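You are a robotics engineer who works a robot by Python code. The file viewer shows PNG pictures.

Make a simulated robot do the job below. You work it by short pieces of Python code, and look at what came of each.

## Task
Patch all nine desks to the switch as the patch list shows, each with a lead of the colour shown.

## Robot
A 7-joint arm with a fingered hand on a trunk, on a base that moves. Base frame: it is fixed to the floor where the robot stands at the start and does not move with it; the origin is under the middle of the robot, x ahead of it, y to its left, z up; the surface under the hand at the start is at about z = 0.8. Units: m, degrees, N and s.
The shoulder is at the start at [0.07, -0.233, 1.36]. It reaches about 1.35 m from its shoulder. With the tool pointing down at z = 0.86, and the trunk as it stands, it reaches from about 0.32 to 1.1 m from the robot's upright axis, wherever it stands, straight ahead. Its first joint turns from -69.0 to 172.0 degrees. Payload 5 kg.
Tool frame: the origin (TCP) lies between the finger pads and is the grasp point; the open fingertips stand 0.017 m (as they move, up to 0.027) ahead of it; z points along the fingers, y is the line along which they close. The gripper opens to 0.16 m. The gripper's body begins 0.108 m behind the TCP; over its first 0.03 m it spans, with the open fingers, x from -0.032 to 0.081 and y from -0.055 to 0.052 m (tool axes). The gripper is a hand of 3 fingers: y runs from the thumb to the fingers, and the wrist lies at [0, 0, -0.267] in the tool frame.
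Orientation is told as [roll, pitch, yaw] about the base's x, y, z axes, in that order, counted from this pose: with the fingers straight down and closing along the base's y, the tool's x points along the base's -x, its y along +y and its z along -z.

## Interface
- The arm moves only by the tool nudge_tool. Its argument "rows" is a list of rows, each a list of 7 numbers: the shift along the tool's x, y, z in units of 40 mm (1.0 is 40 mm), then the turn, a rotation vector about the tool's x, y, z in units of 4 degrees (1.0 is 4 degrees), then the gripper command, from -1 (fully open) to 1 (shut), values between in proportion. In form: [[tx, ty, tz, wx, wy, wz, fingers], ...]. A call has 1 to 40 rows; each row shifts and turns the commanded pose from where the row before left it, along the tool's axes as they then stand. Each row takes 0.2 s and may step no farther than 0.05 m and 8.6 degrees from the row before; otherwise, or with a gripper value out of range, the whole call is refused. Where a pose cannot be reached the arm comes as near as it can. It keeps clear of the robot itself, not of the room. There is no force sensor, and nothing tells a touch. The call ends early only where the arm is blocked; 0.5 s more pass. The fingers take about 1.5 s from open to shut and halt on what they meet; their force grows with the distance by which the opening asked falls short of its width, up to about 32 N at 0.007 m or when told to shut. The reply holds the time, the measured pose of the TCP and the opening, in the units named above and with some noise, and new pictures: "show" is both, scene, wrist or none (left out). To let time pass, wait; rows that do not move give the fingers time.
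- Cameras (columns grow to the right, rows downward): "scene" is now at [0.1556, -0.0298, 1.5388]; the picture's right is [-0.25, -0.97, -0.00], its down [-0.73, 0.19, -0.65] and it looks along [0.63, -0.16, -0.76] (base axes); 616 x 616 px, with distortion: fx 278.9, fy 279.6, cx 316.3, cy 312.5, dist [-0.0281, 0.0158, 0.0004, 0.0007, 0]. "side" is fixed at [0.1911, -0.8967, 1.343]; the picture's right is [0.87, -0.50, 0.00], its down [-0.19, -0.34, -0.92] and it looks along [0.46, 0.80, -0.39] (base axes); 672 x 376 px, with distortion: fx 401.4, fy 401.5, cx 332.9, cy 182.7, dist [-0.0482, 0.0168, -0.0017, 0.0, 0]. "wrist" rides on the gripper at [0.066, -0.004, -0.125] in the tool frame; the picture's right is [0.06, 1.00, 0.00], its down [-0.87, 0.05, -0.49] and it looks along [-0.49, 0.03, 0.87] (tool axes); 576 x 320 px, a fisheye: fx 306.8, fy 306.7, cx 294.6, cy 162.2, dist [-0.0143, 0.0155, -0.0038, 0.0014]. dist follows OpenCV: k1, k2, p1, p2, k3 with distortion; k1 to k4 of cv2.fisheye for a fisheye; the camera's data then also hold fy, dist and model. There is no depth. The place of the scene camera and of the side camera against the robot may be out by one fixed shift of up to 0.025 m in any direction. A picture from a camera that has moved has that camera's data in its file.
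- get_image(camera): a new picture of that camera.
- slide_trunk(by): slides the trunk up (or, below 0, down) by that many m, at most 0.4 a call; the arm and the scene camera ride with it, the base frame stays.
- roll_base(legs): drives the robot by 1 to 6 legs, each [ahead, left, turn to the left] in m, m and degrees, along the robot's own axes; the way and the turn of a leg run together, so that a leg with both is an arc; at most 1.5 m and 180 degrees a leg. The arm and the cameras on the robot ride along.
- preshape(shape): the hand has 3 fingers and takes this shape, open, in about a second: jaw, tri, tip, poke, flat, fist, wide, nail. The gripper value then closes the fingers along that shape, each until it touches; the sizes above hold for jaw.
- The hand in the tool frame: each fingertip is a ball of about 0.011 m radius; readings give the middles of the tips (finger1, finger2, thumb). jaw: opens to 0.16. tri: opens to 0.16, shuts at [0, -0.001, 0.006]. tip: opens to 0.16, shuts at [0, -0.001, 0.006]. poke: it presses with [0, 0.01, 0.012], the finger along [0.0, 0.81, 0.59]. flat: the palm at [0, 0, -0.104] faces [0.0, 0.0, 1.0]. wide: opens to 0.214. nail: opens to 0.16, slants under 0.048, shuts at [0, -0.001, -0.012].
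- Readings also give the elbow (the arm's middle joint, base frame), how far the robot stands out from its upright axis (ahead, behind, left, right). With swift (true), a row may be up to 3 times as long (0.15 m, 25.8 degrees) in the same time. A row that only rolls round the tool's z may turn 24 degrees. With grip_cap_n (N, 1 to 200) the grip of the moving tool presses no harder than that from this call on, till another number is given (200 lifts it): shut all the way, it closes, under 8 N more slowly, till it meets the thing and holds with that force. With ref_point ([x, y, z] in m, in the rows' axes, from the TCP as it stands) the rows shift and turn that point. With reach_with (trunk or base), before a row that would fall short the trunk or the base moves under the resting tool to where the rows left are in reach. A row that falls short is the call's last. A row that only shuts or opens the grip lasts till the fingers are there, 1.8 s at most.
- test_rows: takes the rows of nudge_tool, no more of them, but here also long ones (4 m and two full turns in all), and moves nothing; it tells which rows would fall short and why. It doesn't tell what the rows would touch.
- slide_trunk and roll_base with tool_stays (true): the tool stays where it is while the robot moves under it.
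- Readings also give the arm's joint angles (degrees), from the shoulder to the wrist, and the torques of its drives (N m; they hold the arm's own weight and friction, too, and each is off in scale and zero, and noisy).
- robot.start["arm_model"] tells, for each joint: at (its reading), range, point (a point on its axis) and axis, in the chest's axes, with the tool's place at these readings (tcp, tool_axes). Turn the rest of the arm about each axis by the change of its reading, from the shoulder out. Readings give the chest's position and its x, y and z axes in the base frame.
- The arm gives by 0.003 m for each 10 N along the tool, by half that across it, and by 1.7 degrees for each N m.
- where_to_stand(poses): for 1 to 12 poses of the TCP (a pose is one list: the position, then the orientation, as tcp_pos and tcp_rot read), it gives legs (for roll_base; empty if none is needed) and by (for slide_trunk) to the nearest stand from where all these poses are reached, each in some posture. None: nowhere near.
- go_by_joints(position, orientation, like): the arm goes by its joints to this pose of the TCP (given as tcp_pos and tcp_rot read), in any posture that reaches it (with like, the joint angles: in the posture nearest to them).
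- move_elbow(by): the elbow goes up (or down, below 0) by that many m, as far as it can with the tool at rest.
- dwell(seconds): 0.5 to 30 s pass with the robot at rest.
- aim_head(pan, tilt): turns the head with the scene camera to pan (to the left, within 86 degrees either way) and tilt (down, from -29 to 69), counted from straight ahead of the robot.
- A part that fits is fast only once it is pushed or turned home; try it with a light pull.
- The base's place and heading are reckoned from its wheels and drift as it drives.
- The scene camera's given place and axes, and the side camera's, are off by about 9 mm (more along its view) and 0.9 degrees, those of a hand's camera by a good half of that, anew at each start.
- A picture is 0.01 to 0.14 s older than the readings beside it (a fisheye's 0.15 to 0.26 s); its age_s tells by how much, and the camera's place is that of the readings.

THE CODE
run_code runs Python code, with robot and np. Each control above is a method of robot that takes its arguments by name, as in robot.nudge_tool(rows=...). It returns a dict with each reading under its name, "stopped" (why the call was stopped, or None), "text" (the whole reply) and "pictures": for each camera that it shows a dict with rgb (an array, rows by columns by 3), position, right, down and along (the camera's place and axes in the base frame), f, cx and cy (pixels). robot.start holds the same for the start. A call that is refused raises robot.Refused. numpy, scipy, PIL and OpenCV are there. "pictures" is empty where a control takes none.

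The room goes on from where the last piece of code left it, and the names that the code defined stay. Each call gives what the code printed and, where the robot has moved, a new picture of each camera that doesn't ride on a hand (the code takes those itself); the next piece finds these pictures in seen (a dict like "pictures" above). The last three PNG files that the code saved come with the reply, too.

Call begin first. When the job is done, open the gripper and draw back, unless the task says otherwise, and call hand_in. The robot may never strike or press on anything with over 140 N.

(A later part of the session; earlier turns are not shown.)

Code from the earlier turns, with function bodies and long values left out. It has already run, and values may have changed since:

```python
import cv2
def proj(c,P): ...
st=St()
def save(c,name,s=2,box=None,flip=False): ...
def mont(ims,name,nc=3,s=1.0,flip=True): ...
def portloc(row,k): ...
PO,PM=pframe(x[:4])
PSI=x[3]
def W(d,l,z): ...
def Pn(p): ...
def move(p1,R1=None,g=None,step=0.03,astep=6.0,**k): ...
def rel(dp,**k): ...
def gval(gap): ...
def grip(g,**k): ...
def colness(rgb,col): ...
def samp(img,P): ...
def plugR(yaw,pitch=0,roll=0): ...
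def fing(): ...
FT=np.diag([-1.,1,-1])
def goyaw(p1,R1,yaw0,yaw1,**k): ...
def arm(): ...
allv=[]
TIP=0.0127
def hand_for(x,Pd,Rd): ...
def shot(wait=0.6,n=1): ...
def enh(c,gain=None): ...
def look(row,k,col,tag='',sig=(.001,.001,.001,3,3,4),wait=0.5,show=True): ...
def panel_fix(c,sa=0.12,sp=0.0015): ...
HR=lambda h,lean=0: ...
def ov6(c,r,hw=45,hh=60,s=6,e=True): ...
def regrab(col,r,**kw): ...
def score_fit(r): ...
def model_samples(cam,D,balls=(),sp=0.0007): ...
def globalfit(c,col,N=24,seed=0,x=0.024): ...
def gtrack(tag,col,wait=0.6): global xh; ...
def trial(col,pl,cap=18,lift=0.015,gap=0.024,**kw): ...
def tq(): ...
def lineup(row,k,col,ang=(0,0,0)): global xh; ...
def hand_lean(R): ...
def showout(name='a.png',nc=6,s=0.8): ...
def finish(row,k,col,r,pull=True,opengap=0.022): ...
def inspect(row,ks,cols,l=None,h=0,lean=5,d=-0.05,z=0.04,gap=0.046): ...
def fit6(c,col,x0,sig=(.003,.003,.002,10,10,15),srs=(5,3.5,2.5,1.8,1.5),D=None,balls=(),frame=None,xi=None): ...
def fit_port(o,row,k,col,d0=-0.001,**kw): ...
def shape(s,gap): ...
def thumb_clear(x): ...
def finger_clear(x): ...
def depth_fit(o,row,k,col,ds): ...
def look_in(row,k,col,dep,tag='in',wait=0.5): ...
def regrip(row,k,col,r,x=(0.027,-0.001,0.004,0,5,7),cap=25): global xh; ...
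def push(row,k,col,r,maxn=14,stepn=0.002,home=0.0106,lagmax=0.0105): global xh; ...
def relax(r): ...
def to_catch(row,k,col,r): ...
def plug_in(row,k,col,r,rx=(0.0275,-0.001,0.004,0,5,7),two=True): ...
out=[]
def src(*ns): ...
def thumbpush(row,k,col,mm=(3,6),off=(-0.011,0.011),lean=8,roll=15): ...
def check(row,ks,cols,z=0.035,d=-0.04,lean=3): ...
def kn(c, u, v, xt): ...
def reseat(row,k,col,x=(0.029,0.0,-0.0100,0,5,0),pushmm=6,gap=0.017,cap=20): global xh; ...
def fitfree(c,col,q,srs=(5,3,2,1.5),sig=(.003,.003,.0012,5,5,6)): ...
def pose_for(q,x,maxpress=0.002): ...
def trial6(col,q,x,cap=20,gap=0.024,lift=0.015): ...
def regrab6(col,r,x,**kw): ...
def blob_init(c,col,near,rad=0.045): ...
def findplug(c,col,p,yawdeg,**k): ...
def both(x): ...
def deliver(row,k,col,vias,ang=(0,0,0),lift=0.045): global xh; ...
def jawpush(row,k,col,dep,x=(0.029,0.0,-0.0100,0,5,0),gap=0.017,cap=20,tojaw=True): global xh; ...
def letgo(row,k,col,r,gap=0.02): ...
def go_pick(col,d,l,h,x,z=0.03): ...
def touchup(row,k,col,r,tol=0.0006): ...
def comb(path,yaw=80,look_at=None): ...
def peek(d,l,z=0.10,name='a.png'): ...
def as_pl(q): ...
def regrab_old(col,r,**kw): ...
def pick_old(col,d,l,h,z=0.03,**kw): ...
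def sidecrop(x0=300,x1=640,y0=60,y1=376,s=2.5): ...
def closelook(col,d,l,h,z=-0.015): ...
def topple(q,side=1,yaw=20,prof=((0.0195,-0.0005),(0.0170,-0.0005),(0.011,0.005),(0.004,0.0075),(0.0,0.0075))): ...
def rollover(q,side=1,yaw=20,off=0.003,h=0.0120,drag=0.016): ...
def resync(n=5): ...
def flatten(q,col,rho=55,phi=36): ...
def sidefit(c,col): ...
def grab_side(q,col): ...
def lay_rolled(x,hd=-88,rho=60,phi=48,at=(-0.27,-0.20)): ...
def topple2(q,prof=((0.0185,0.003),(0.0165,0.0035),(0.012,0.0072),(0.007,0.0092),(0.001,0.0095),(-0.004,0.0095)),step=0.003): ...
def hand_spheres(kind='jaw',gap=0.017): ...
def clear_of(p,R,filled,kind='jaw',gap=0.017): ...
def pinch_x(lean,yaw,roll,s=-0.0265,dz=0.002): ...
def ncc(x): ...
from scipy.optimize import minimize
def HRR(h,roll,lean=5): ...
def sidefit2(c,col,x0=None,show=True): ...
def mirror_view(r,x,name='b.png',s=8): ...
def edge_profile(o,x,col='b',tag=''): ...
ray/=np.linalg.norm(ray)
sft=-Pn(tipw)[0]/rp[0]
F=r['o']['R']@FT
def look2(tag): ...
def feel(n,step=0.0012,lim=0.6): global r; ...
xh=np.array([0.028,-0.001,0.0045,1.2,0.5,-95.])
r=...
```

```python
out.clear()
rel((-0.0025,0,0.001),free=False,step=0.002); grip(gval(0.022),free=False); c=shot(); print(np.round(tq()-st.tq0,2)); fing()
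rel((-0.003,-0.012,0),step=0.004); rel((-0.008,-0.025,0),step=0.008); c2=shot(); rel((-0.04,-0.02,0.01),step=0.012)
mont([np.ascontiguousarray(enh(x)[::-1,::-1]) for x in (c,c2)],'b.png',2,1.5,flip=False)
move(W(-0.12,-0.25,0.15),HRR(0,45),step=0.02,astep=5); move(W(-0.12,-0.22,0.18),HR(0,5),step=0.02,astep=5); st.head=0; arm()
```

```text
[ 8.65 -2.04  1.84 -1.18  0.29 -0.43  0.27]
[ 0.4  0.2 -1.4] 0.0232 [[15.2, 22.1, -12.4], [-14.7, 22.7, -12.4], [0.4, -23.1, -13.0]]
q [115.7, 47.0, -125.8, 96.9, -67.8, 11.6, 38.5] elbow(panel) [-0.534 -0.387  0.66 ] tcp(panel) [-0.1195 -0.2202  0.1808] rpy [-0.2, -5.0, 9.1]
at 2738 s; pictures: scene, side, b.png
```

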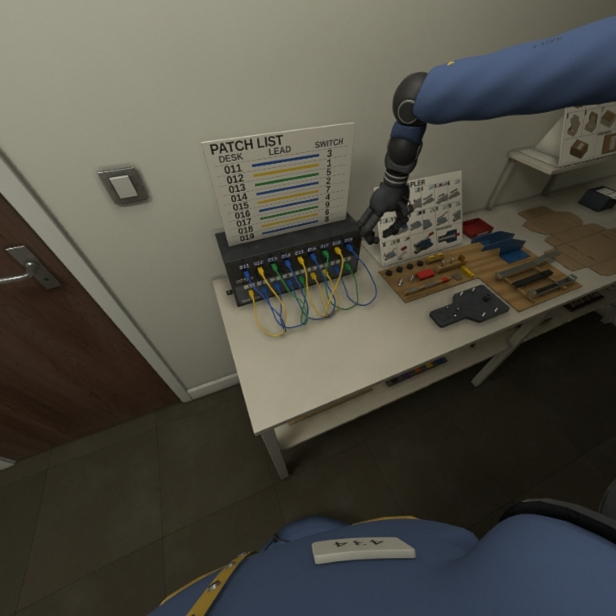

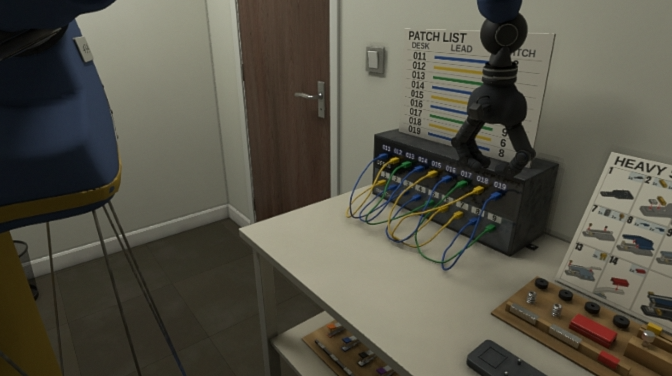

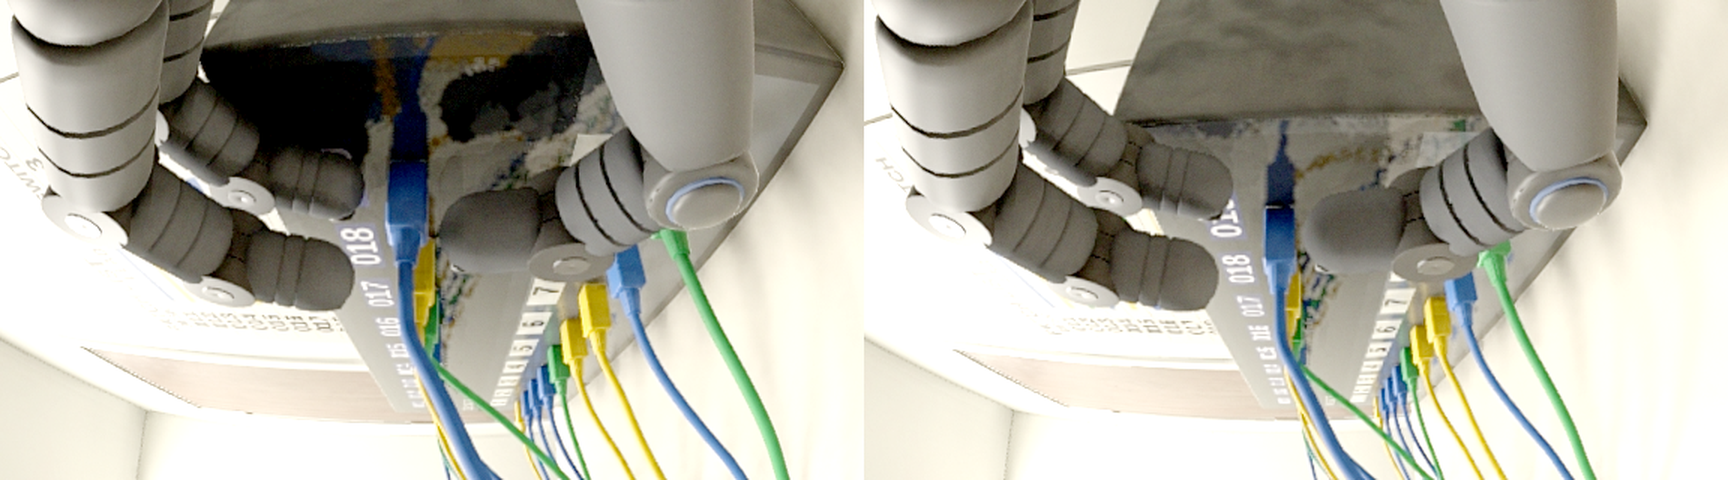

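```python
out.clear(); grip(gval(0.05)); move(W(-0.06,-0.184,0.135),HR(0,3))
UC=dict(zip(range(1,10),'bygbybgyb')); LC=dict(zip(range(1,10),'ybbbgyybg'))
ks=list(range(9,0,-1)); du=check(1,ks,[UC[k] for k in ks],z=0.038,d=-0.048)
print({k:round(v*1000,1) for k,v in du.items()}); out[:]=out[::-1]; showout('a.png',5,0.8)
```

```text
port 1 9 depth 12.6 (by hand -8.0) ang [-0.4 -0.8 -0.9] | hand [ 46.3  -1.6 -41.5  -0.8   2.   -1. ] n 116 edge 0.8 | lag [-0.4  1.4  1.1] gap 0.0491
port 1 8 depth 12.8 (by hand -9.1) ang [-0.2 -1.7 -0.3] | hand [ 47.6  -1.2 -41.5  -0.5   1.2  -0.3] n 125 edge 0.6 | lag [-0.9  1.2  0.7] gap 0.0491
port 1 7 depth 12.5 (by hand -8.1) ang [-0.3 -1.1  0.5] | hand [ 46.1  -1.3 -40.6  -0.3   2.    0.3] n 123 edge 0.7 | lag [-0.6  0.9  0.4] gap 0.0491
port 1 6 depth 11.3 (by hand -9.9) ang [-1.3 -1.2 -0. ] | hand [ 46.9  -0.3 -41.3  -1.3   1.7  -0.2] n 122 edge 0.7 | lag [-2.3  0.6  0.8] gap 0.0491
port 1 5 depth 12.7 (by hand -8.6) ang [ 0.  -1.8 -0.9] | hand [ 47.   -1.  -41.    0.1   1.1  -1. ] n 125 edge 0.7 | lag [-1.1  1.1  0.6] gap 0.0491
port 1 4 depth 12.5 (by hand -6.9) ang [-0.3 -0.8 -0.1] | hand [ 45.    0.2 -41.   -0.2   2.2  -0.2] n 123 edge 0.7 | lag [0.2 0.1 0.7] gap 0.0491
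port 1 3 depth 12.6 (by hand -8.3) ang [ 0.7 -1.4 -0.8] | hand [ 46.4  -1.1 -41.3   0.7   1.7  -0.8] n 124 edge 0.7 | lag [-0.7  1.6  0.7] gap 0.0491
port 1 2 depth 12.0 (by hand -9.5) ang [ 0.1 -1.9 -1.7] | hand [ 47.2  -2.1 -40.6   0.2   1.1  -1.7] n 124 edge 0.7 | lag [-1.5  2.5  0.4] gap 0.0491
port 1 1 depth 12.5 (by hand -8.1) ang [ 0.4 -0.2 -2.4] | hand [ 45.9  -2.3 -41.8  -0.    3.1  -2.2] n 125 edge 0.7 | lag [-0.6  1.7  1.1] gap 0.0491
{9: np.float64(12.6), 8: np.float64(12.8), 7: np.float64(12.5), 6: np.float64(11.3), 5: np.float64(12.7), 4: np.float64(12.5), 3: np.float64(12.6), 2: np.float64(12.0), 1: np.float64(12.5)}
at 2753 s; pictures: scene, side, a.png
```

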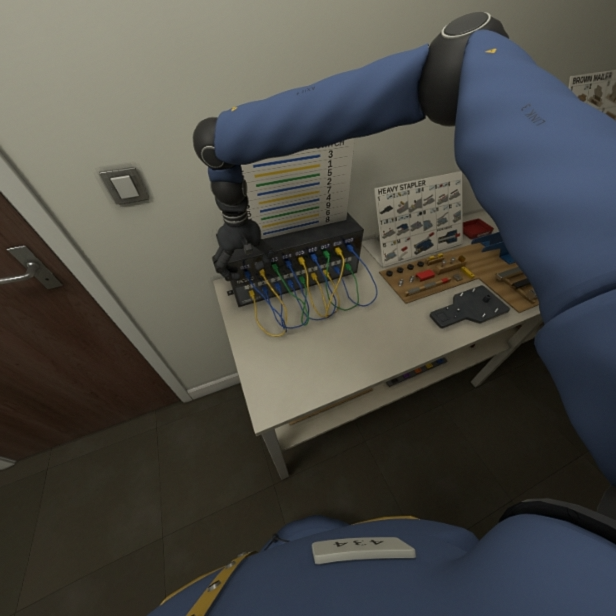

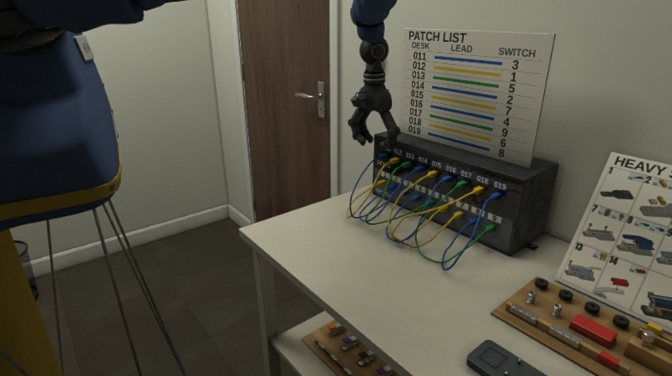

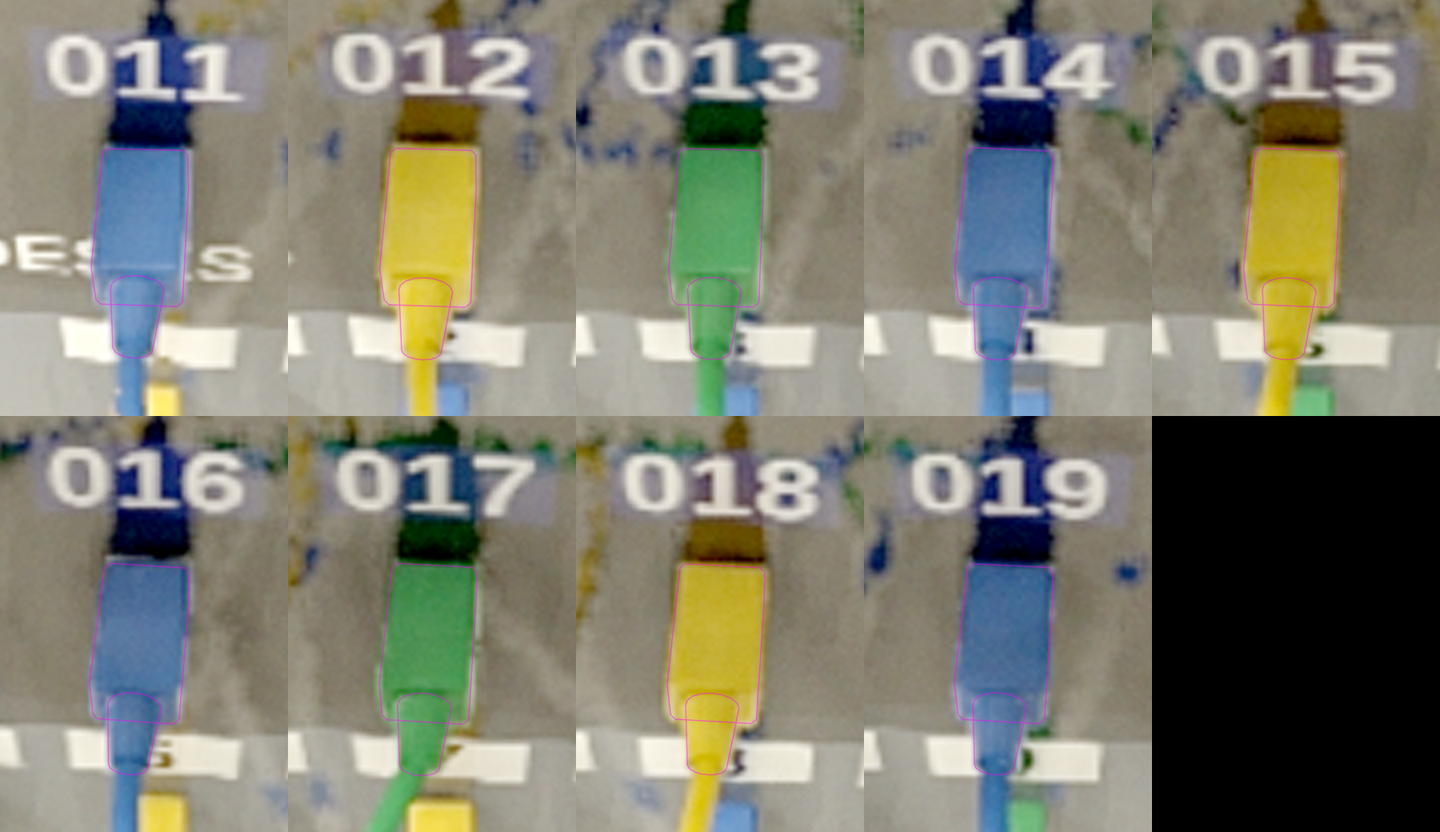

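```python
out.clear()
move(W(-0.075,0.138,0.15),HR(0,5)); shape('jaw',0.017)
q=reseat(1,2,'y')
def pulltest(row,k,col,x=(0.0275,0.0,-0.0100,0,5,0),gap=0.017,cap=20,n=3):
    global xh
    x=np.array(x,float)
    Pd=PO+PM@(portloc(row,k)+[-0.0006,0,0]); p1,R1=hand_for(x,Pd,PM)
    move(p1+PM@[-0.015,0,0.038],R1,step=0.02); move(p1+PM@[-0.004,0,0.018],R1,step=0.008); st.head=0
    o=panel_fix(shot()); xh=x.copy()
    move(st.p+(p1+PM@[-0.002,0,0.006]-o['tcp']),R1@o['R'].T@st.R,step=0.005,free=False)
    o=panel_fix(shot()) or shot(); move(st.p+(p1-o['tcp']),step=0.004,free=False)
    r=look_in(row,k,col,0.012,'placed'); st.lag0=(r['o']['tcp']-st.p)@PM; st.tq0=tq()
    grip(1.0,grip_cap_n=cap,free=False); robot.dwell(seconds=0.5); tot=0
    for i in range(n):
        rel((-0.0012,0,0),free=False); tot+=0.0012; r=look_in(row,k,col,0.012,'pull'); dt=tq()-st.tq0; print('      dtq',np.round(dt,2)[3:])
        if dt[5]>1.0 or r['tip'][0]<0.0105: break
    rel((tot+0.006,0,0),free=False,step=0.002); r=look_in(row,k,col,0.012,'push'); print('      dtq',np.round(tq()-st.tq0,2)[3:])
    lag=-((r['o']['tcp']-st.p)@PM-st.lag0)[0]; rel((-lag+0.001,0,0),free=False,step=0.003)
    grip(gval(gap),free=False); rel((-0.001,0,0.003),free=False); q=look_in(row,k,col,0.012,'open')
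    rel((-0.003,0,0.022),step=0.006); return q
rel((-0.01,0,0.012)); q=pulltest(1,6,'b')
out[:]=out[-10:]; showout('a.png',5,0.8)
```

```text
placed depth 12.1 (by hand 12.4) ang [ 0.3 -2.3  0.9] | hand [28.8 -0.5 -9.6  0.2  2.7  0.9] n 123 edge 0.8 | lag [-1.8  1.1 -0.5] gap 0.0174
push depth 12.9 (by hand 13.5) ang [-0.6 -1.  -0.4] | hand [28.5 -0.1 -9.3 -0.6  3.8 -0.3] n 81 edge 0.7 | lag [-6.7  1.1 -0.6] gap 0.0068
      dtq [-5.11  3.59 -2.6  -0.04]
open depth 12.6 (by hand 13.0) ang [-0.  -1.9  0.2] | hand [ 28.4  -0.8 -12.9  -0.1   3.1   0.2] n 124 edge 0.7 | lag [-2.3  1.5 -0.1] gap 0.0179
placed depth 11.6 (by hand 11.8) ang [-0.9 -2.5  1.3] | hand [27.3 -0.7 -9.5 -1.1  2.5  1.1] n 121 edge 0.7 | lag [-1.4 -0.7  1. ] gap 0.0167
pull depth 11.7 (by hand 11.5) ang [ 1.  -0.2  0.3] | hand [27.7 -0.9 -9.6  0.9  4.9  0.4] n 77 edge 0.6 | lag [-0.5 -0.6  1. ] gap 0.0053
      dtq [ 0.89 -0.79  0.4  -0.04]
pull depth 11.7 (by hand 11.2) ang [1.2 0.3 0.3] | hand [28.  -0.7 -9.5  1.2  5.4  0.3] n 79 edge 0.6 | lag [ 0.3 -0.8  0.8] gap 0.0048
      dtq [ 2.23 -1.51  0.99  0.  ]
pull depth 11.9 (by hand 10.6) ang [ 0.5 -0.8 -0.2] | hand [28.8 -0.7 -9.7  0.5  4.4 -0.1] n 79 edge 0.6 | lag [ 1.  -0.6  1. ] gap 0.0048
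      dtq [ 2.73 -1.8   1.18  0.01]
push depth 12.6 (by hand 12.2) ang [ 0.7  0.3 -0.1] | hand [27.9 -0.3 -9.4  0.6  4.9  0. ] n 80 edge 0.5 | lag [-6.9 -0.8  1. ] gap 0.0048
      dtq [-6.06  4.55 -2.98 -0.07]
open depth 12.3 (by hand 11.8) ang [ 0.4 -1.  -0.2] | hand [ 27.8  -0.8 -11.8   0.3   4.   -0.2] n 122 edge 0.6 | lag [-1.9 -0.4  0.3] gap 0.0168
at 2791 s; pictures: scene, side, a.png
```

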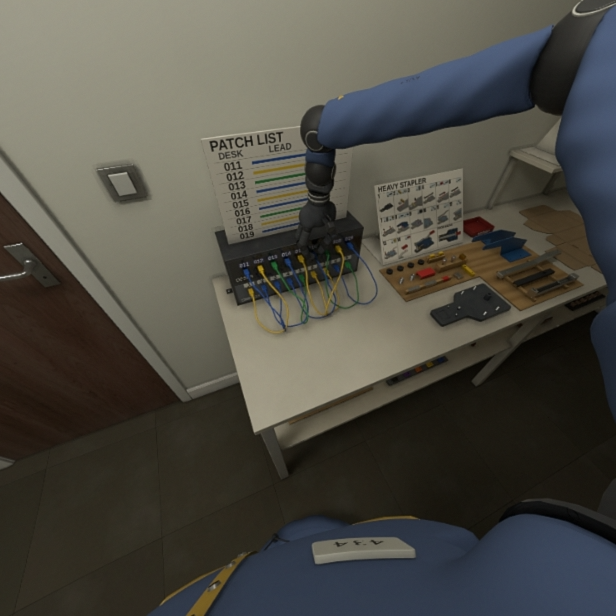

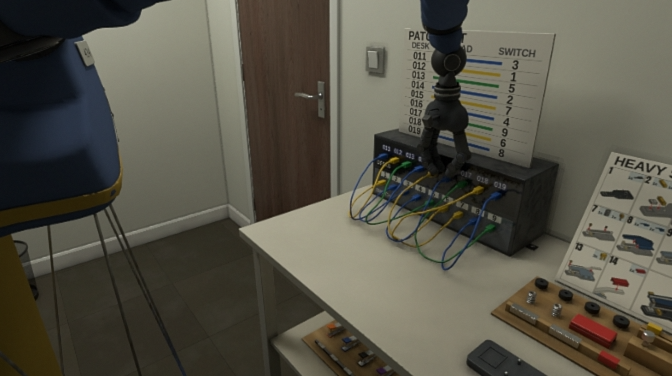

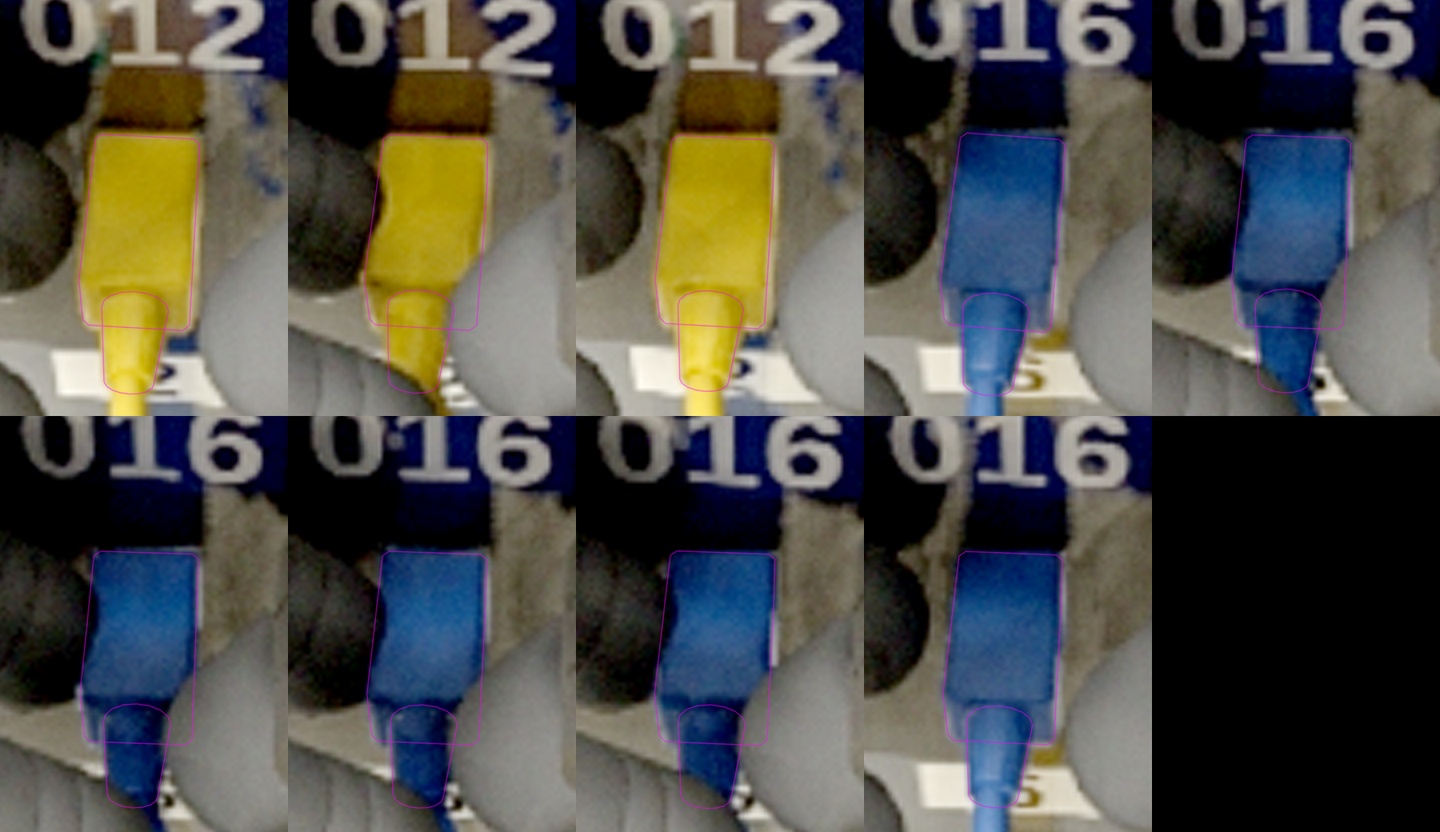

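```python
out.clear(); rel((-0.01,0,0.012)); q=pulltest(1,9,'b',n=4); showout('a.png',5,0.8)
```

```text
placed depth 12.5 (by hand 11.7) ang [ 0.2 -0.9  0.8] | hand [ 28.3   0.8 -10.4   0.1   4.1   0.8] n 120 edge 0.4 | lag [-0.8 -0.8  0.6] gap 0.0165
pull depth 12.4 (by hand 11.4) ang [1.8 0.3 0.2] | hand [ 28.4   0.8 -10.2   1.8   5.3   0.3] n 80 edge 0.5 | lag [ 0.2 -0.1  0.3] gap 0.0042
      dtq [ 0.93 -0.74  0.26  0.09]
  (no panel fix)
pull depth 11.5 (by hand 9.7) ang [2.  0.7 0.2] | hand [29.4  0.9 -9.2  2.1  5.7  0.4] n 85 edge 0.5 | lag [-0.3 -0.3 -0.8] gap 0.0037
      dtq [ 0.97 -0.68  0.55 -0.02]
pull depth 12.3 (by hand 9.1) ang [ 1.5  1.6 -1.5] | hand [ 30.7   0.4 -10.    1.5   6.6  -1.3] n 77 edge 0.5 | lag [ 0.3  0.4 -0.1] gap 0.0035
      dtq [ 1.55 -1.1   0.52 -0.03]
pull depth 12.5 (by hand 8.5) ang [ 1.9  1.2 -0.5] | hand [ 31.5   0.4 -10.5   1.8   6.3  -0.4] n 76 edge 0.6 | lag [0.9 0.1 0.2] gap 0.0035
      dtq [ 2.19 -1.82  0.87 -0.03]
  (no panel fix)
push depth 11.9 (by hand 9.9) ang [1.8 0.4 1.1] | hand [29.6  1.1 -8.5  1.9  5.   1.3] n 79 edge 0.4 | lag [-8.4 -0.9 -1.3] gap 0.0043
      dtq [-6.    7.58 -3.19 -0.12]
open depth 12.9 (by hand 9.8) ang [ 1.1 -1.1  1. ] | hand [ 30.3   0.4 -13.2   0.9   3.9   1. ] n 115 edge 0.4 | lag [-0.9  0.2  0.2] gap 0.0172
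at 2810 s; pictures: scene, side, a.png
```

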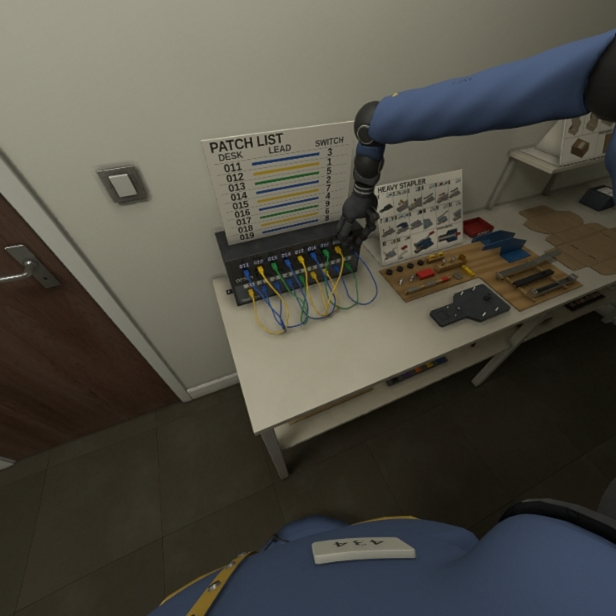

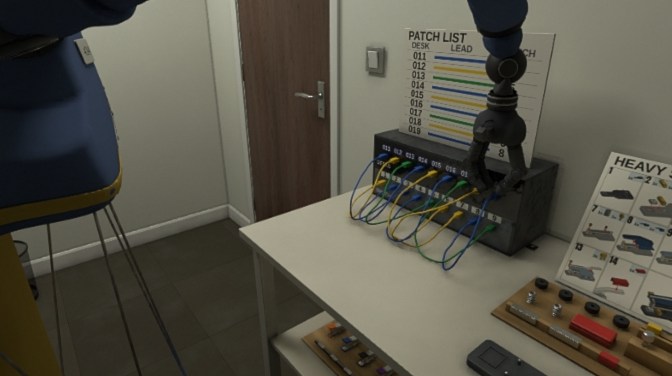

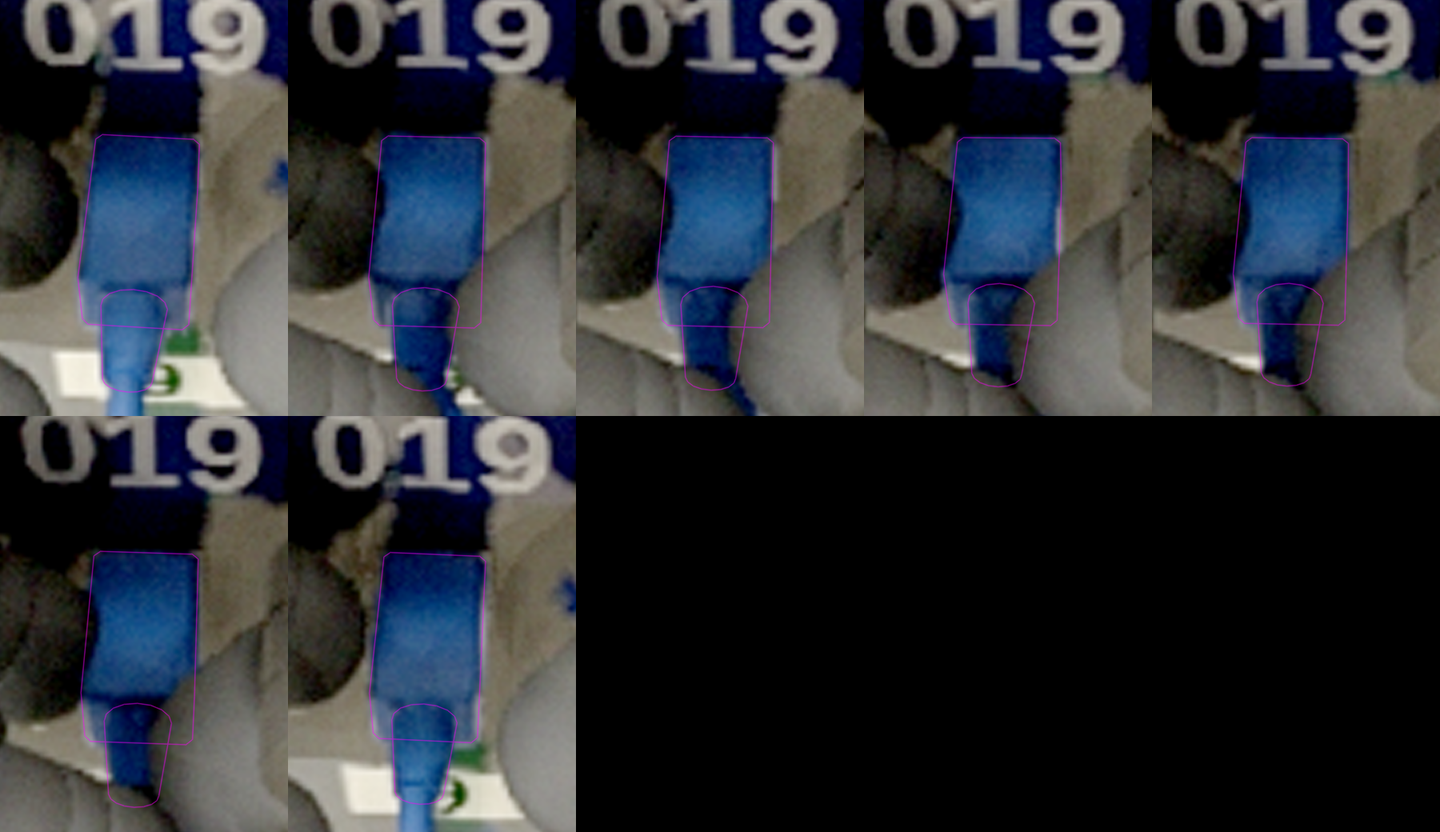

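```python
out.clear(); rel((-0.015,0,0.02)); grip(gval(0.12)); fin=[]
for l in np.arange(-0.207,0.22,0.046):
    move(W(-0.062,l,0.135),HR(0,0)); c=shot(0.5,n=2); o=panel_fix(c); fin.append(o)
print([o['nd'] if o else None for o in fin])
D={}; best={}
for row,cols in ((0,LC),(1,UC)):
    for k in range(1,10):
        v=[]
        for o in fin:
            if o is None: continue
            dl=Pn(o['position'])[1]-portloc(row,k)[1]
            if abs(dl)>(0.085 if row==0 else 0.04): continue
            q=depth_fit(o,row,k,cols[k],[0.0124,0.0112,0.009])
            if q is None: continue
            dep=(q['x'][:3]+plugR(*q['x'][3:])@[TIP,0,0])[0]*1000; v.append((round(dep,1),int(q['score']),round(dl*1000)))
            if (row,k) not in best or q['score']>best[row,k][0]: best[row,k]=(q['score'],o,q)
        D[row,k]=v; print('LU'[row],k,cols[k],[(float(a),b,c_) for a,b,c_ in v])
for k in range(1,10): _,o,q=best[0,k]; out.append(ov6(o,q,24,32,7))
showout('a.png',5,1)
```

```text
[12, 19, 26, 24, 26, 27, 26, 15, 17, 13]
L 1 y [(12.1, 151, -78), (12.3, 133, -32), (12.0, 97, 13)]
L 2 b [(12.3, 129, -78), (12.1, 101, -32), (12.0, 101, 14), (12.1, 122, 59)]
L 3 b [(12.1, 129, -78), (12.0, 115, -32), (11.7, 98, 14), (11.8, 125, 60)]
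L 4 b [(10.2, 141, -78), (10.3, 118, -32), (10.2, 90, 14), (10.4, 136, 60)]
L 5 g [(12.1, 148, -78), (11.9, 121, -32), (12.1, 98, 14), (12.0, 135, 60)]
L 6 y [(12.4, 137, -79), (12.4, 125, -32), (12.0, 101, 14), (12.4, 120, 60)]
L 7 y [(12.1, 135, -80), (12.2, 119, -33), (12.3, 83, 14), (11.5, 106, 60)]
L 8 b [(12.4, 133, -77), (12.3, 120, -34), (11.9, 107, 13), (12.5, 108, 60)]
L 9 g [(12.1, 126, -31), (12.0, 94, 12), (12.1, 133, 59)]
U 1 b [(12.3, 127, -32), (12.5, 131, 13)]
U 2 y [(12.5, 132, -32), (12.6, 123, 14)]
U 3 g [(12.3, 125, -32), (12.5, 133, 14)]
U 4 b [(12.3, 125, -32), (12.5, 129, 14)]
U 5 y [(12.7, 124, -32), (12.5, 128, 14)]
U 6 b [(12.4, 126, -32), (12.5, 122, 14)]
U 7 g [(12.6, 131, -33), (12.4, 120, 14)]
U 8 y [(12.8, 121, -34), (12.6, 119, 13)]
U 9 b [(12.5, 117, -31), (12.5, 135, 12)]
at 2828 s; pictures: scene, side, a.png
```

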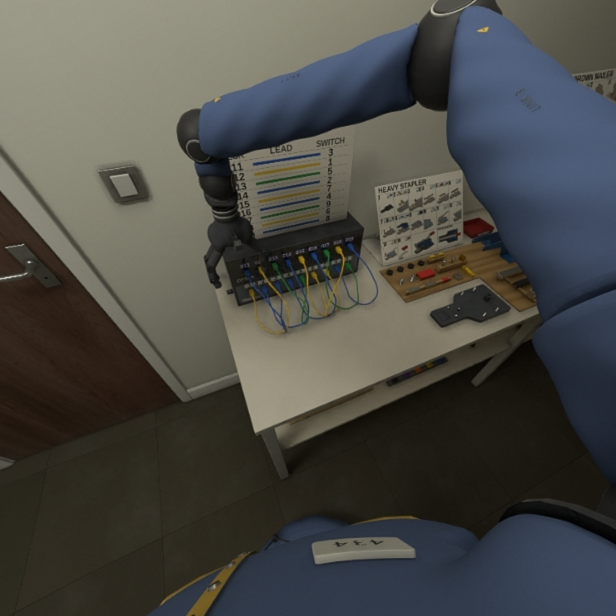

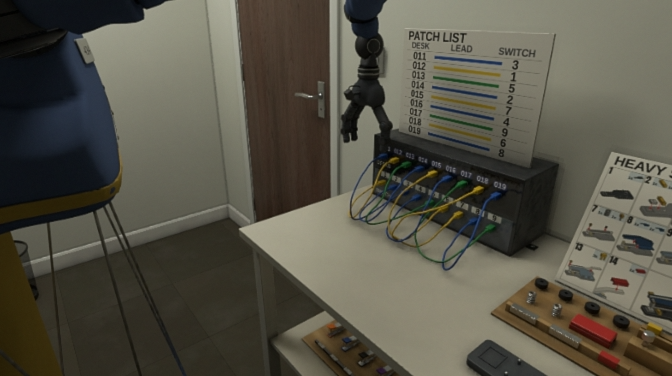

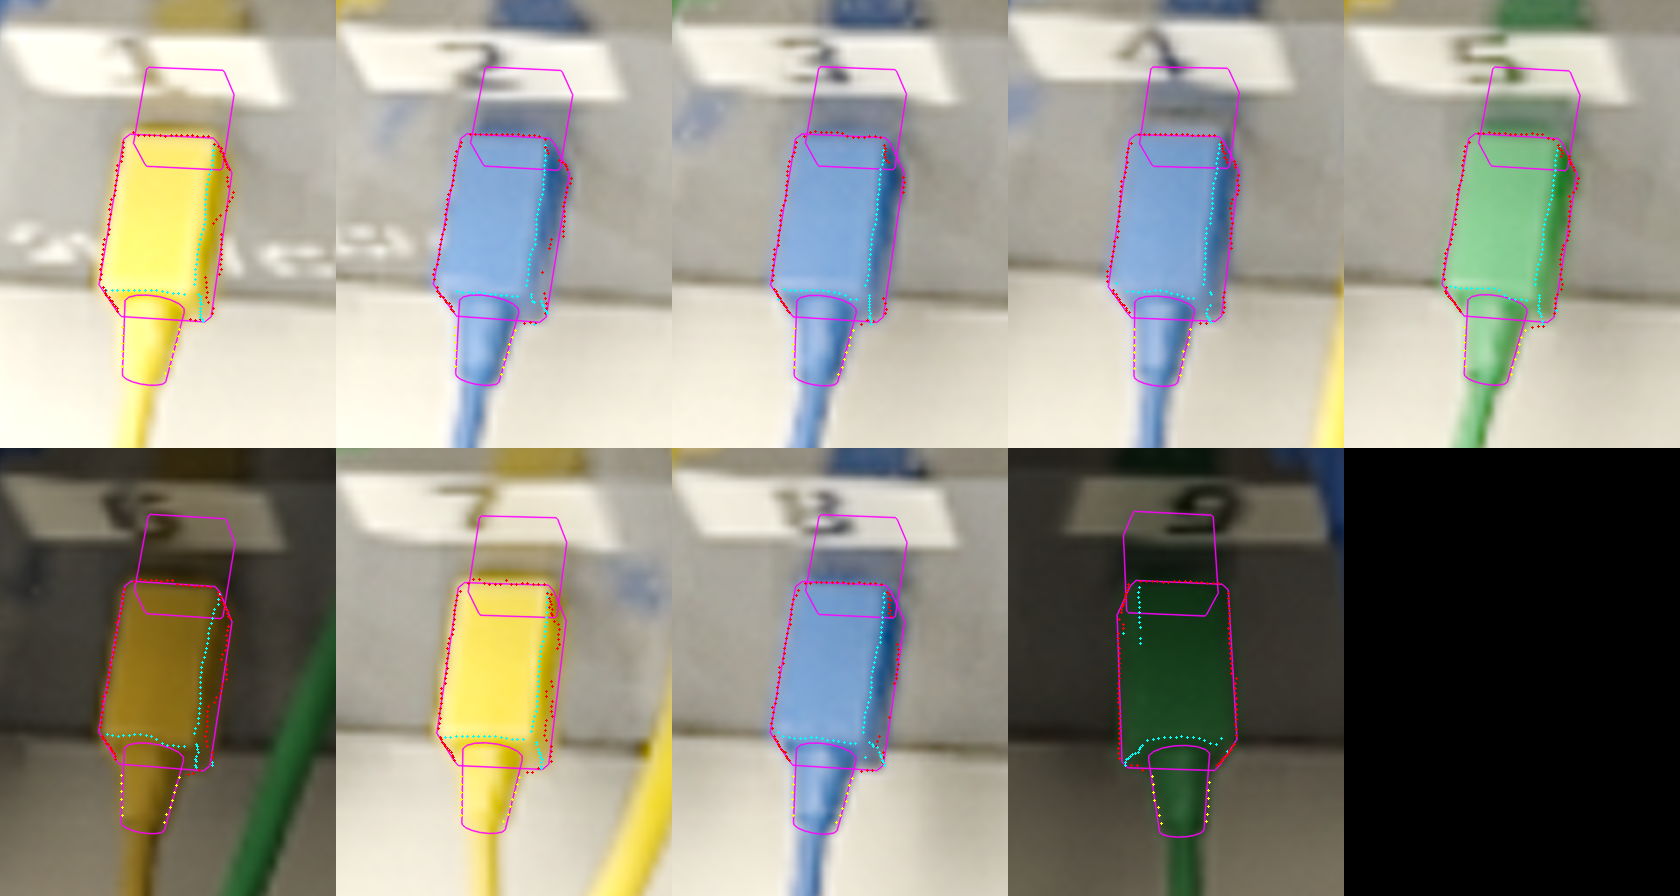

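```python
import time
t0_=time.time(); hist=[]; last=-100
P4=PO+PM@(portloc(0,4)+[-0.012,0,0.005])
for c_ in allv:
    if c_['t']-last<12: continue
    u,v=proj(c_,P4)[0]; dist=np.linalg.norm(P4-c_['position'])
    if not(15<u<560 and 15<v<305) or dist>0.36 or (P4-c_['position'])@c_['along']<0: continue
    cn=colness(c_['rgb'],'b')
    if samp(cn,np.array([[u,v]]))[0]<6: continue
    o=panel_fix(c_)
    if o is None: continue
    q=depth_fit(o,0,4,'b',[0.0124,0.0102])
    if q is None or q['n']<90 or q['edge']<0.4: continue
    dep=(q['x'][:3]+plugR(*q['x'][3:])@[TIP,0,0])[0]*1000; last=c_['t']
    hist.append((round(c_['t']),round(float(dep),1),q['n'],round(dist*1000),np.round(Pn(c_['tcp'])*1000).astype(int).tolist()))
    if time.time()-t0_>100: break
for h_ in hist: print(h_)
save(np.ascontiguousarray(enh(fin[5])[::-1,::-1]),'b.png',2.4)
```

```text
(678, 11.6, 120, 140, [-26, 47, -7])
(735, 11.8, 117, 201, [-96, 92, 6])
(815, 11.9, 99, 231, [-101, 138, 10])
(889, 11.7, 145, 206, [-45, 182, -3])
(904, 11.8, 159, 202, [-34, 182, -7])
(929, 11.8, 120, 143, [-28, 48, -3])
(964, 11.8, 113, 151, [-29, 48, 6])
(999, 11.3, 120, 181, [-41, 46, 34])
(1011, 11.5, 112, 153, [-29, 45, 7])
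(1035, 12.1, 117, 181, [-41, 45, 33])
(1082, 11.8, 153, 230, [-41, 139, 79])
(1095, 12.0, 160, 232, [-35, 138, 78])
(1150, 12.1, 93, 214, [-33, 47, 77])
(1326, 12.2, 122, 227, [-61, 92, 73])
(1348, 8.4, 102, 227, [-35, 90, 88])
(1362, 12.1, 126, 250, [-39, 92, 111])
(1374, 12.2, 125, 229, [-28, 93, 92])
(1390, 12.2, 158, 238, [-29, 138, 90])
(1460, 12.1, 158, 289, [-74, 185, 90])
(1472, 12.1, 163, 266, [-31, 184, 81])
(1484, 12.0, 160, 257, [-27, 183, 78])
(1497, 12.1, 126, 259, [-42, 92, 119])
(1718, 10.4, 102, 212, [-26, -90, -7])
(1748, 10.5, 163, 239, [-75, -52, 36])
(1912, 10.6, 153, 249, [-29, -47, 93])
(2282, 10.3, 126, 253, [-30, -137, -6])
(2295, 10.5, 162, 249, [-28, -136, -7])
(2345, 10.6, 157, 319, [-89, -183, 12])
(2382, 10.7, 152, 311, [-89, -145, 34])
(2433, 10.7, 149, 313, [-85, -146, 40])
(2504, 10.4, 161, 266, [-33, -90, 78])
(2554, 10.2, 142, 303, [-35, -136, 81])
(2566, 10.2, 143, 297, [-32, -137, 79])
(2741, 10.3, 164, 355, [-49, -183, 121])
(2753, 10.3, 154, 293, [-47, 186, 123])
(2768, 10.5, 163, 240, [-29, 138, 92])
(2783, 10.5, 159, 247, [-29, -46, 90])
at 2828 s; pictures: b.png
```

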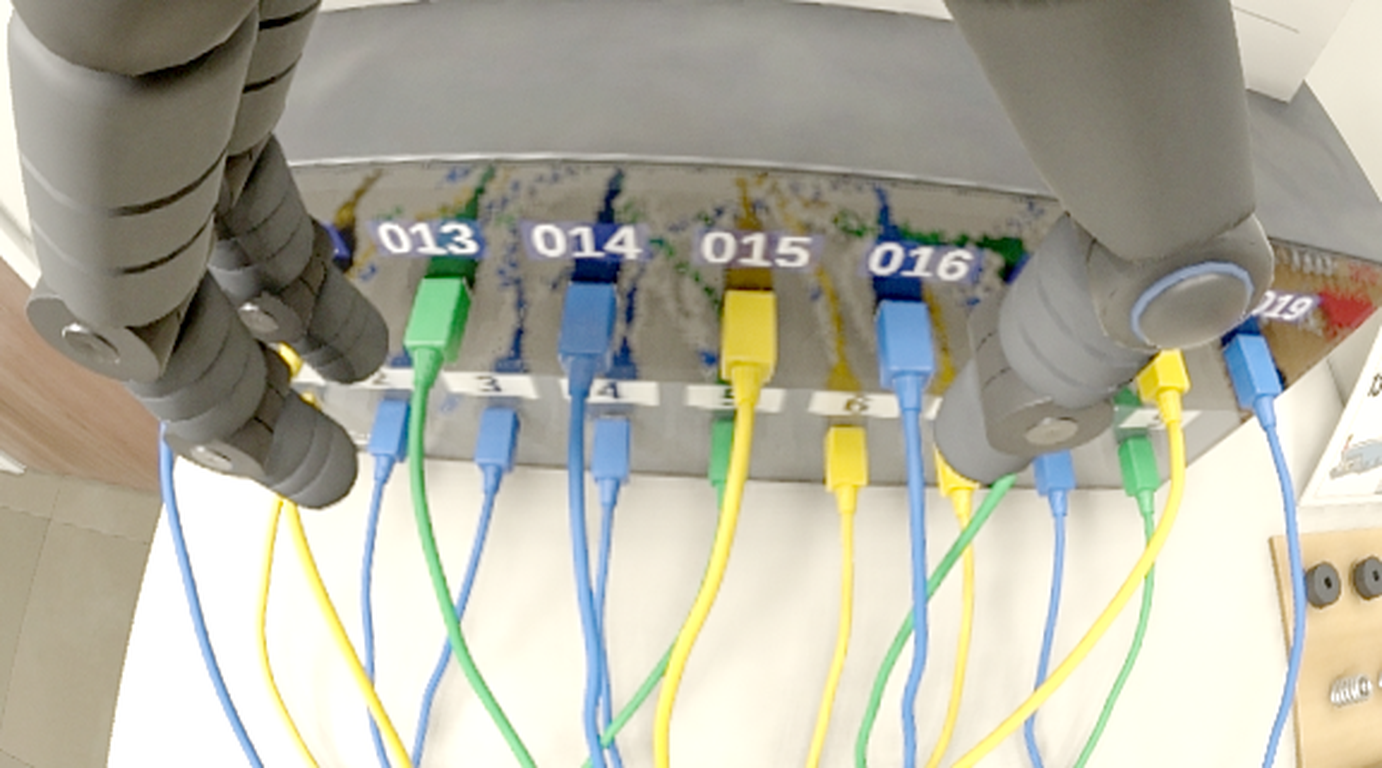

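```python
move(W(-0.16,0.15,0.19),HR(0,0)); goyaw(W(-0.33,-0.15,0.12),HR(-35,0),PSI,PSI-35); st.head=-35
ims=[]; sd=[]
for sh,g in (('poke',-1),('wide',-1),('jaw',-1)):
    st.r=robot.preshape(shape=sh); st.g=-1; robot.dwell(seconds=0.8); c=shot(); print(sh,np.round(c['tips']*1000,1).tolist())
    ims.append(np.ascontiguousarray(enh(c)[::-1,::-1])); s_=robot.get_image(camera='side')['pictures']['side']; sd.append(np.ascontiguousarray(np.clip(255*(s_['rgb'][40:330,290:520]/160.)**0.6,0,255).astype(np.uint8)))
    if sh=='jaw': cj=c
mont(ims,'b.png',3,1.1,flip=False); mont(sd,'a.png',3,2.6,flip=False)
```

```text
poke [[14.5, 25.6, -21.1], [-14.9, 23.4, -21.9], [-0.1, 29.5, -18.5]]
wide [[14.7, 117.9, -10.6], [-14.6, 116.5, -11.6], [-0.6, -118.7, -16.0]]
jaw [[15.8, 91.1, 5.8], [-15.2, 90.7, 5.9], [0.0, -93.1, 5.2]]
at 2840 s; pictures: scene, side, b.png, a.png
```

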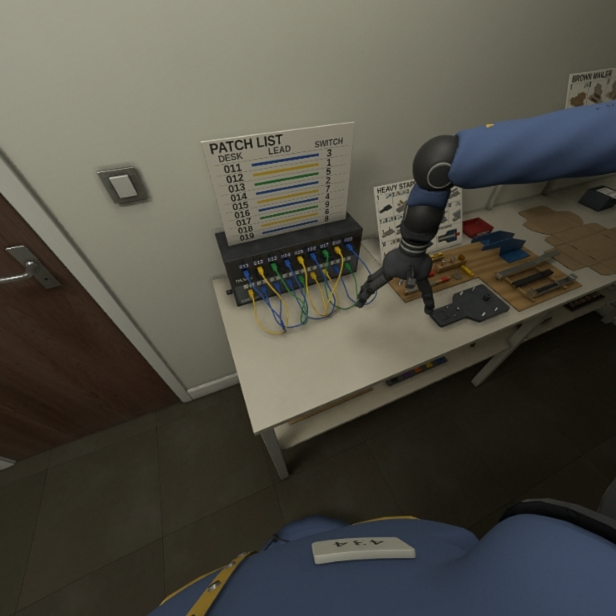

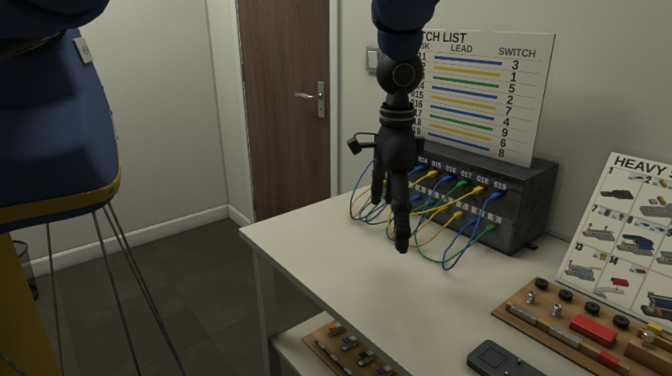

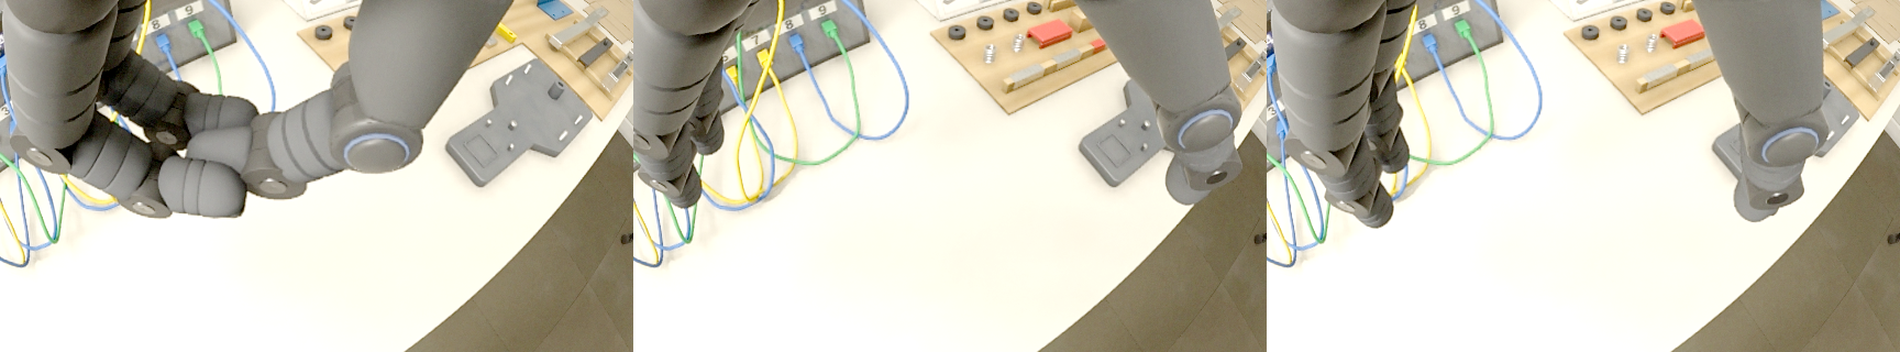

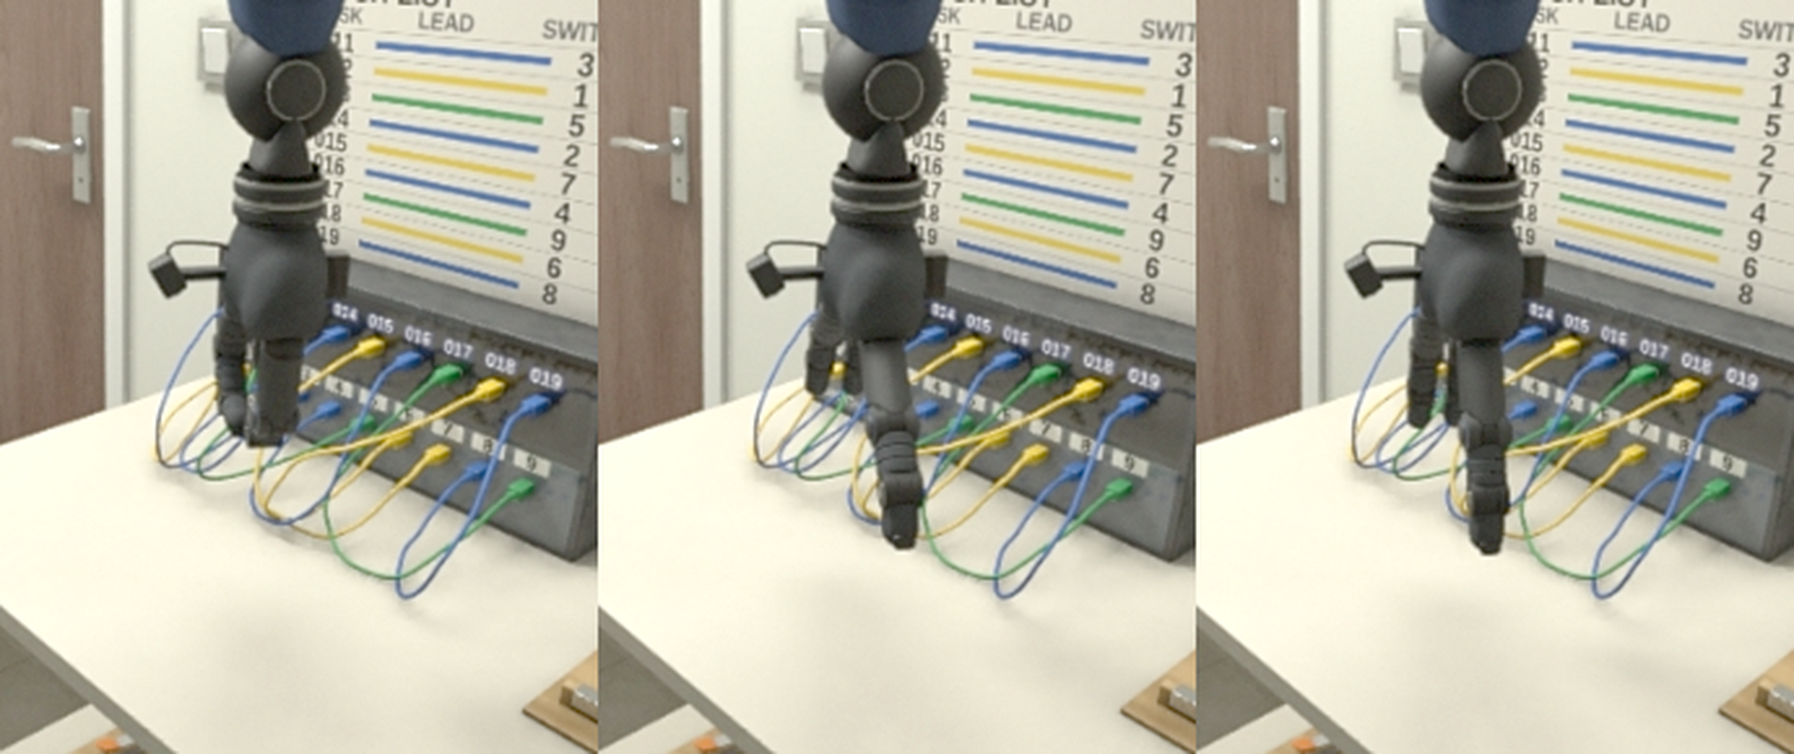

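```python
for nm,u,v,xt in (('f PIP',70,230,0.0265),('f DIP',114,302,0.0255),('t IP',742,288,0.0125),('t MCP',760,210,0.0135)): print(nm,kn(cj,u,v,xt))
# patch list sign plane from three views
goyaw(W(-0.22,0.0,0.26),HR(0,35),PSI+st.head,PSI); st.head=0; cs=[shot()]
move(W(-0.22,0.09,0.26)); cs.append(shot()); move(W(-0.22,0.045,0.31)); cs.append(shot())
mont([np.ascontiguousarray(enh(c)[::-1,::-1]) for c in cs],'b.png',2,1.4,flip=False)
Lg,Zg=np.meshgrid(np.linspace(0.0,0.10,60),np.linspace(0.17,0.30,70))
def ncc(x):
    D=x[0]+x[1]*(Zg-0.2); P=PO+np.c_[D.ravel(),Lg.ravel(),Zg.ravel()]@PM.T
    v=[samp(cv2.GaussianBlur(c['f32'].mean(2),(0,0),1.0),proj(c,P)) for c in cs]
    return np.mean([np.corrcoef(v[i],v[j])[0,1] for i,j in((0,1),(0,2),(1,2))])
best_=max(((ncc((a,b)),a,b) for a in np.arange(0.02,0.16,0.004) for b in np.arange(0,0.5,0.06)))
s_=minimize(lambda x:-ncc(x*[0.01,0.1]),np.array(best_[1:])/[0.01,0.1],method='Nelder-Mead'); print(best_,s_.x*[0.01,0.1],s_.fun)
```

```text
f PIP [-26.5  68.   60.3]
f DIP [-25.5  86.   19. ]
t IP [-12.5 -84.6  22.5]
t MCP [-13.5 -67.7  58.6]
(np.float64(0.9721432452167215), np.float64(0.064), np.float64(0.0)) [ 0.0622 -0.0041] -0.9743308123613798
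at 2846 s; pictures: scene, side, b.png
```

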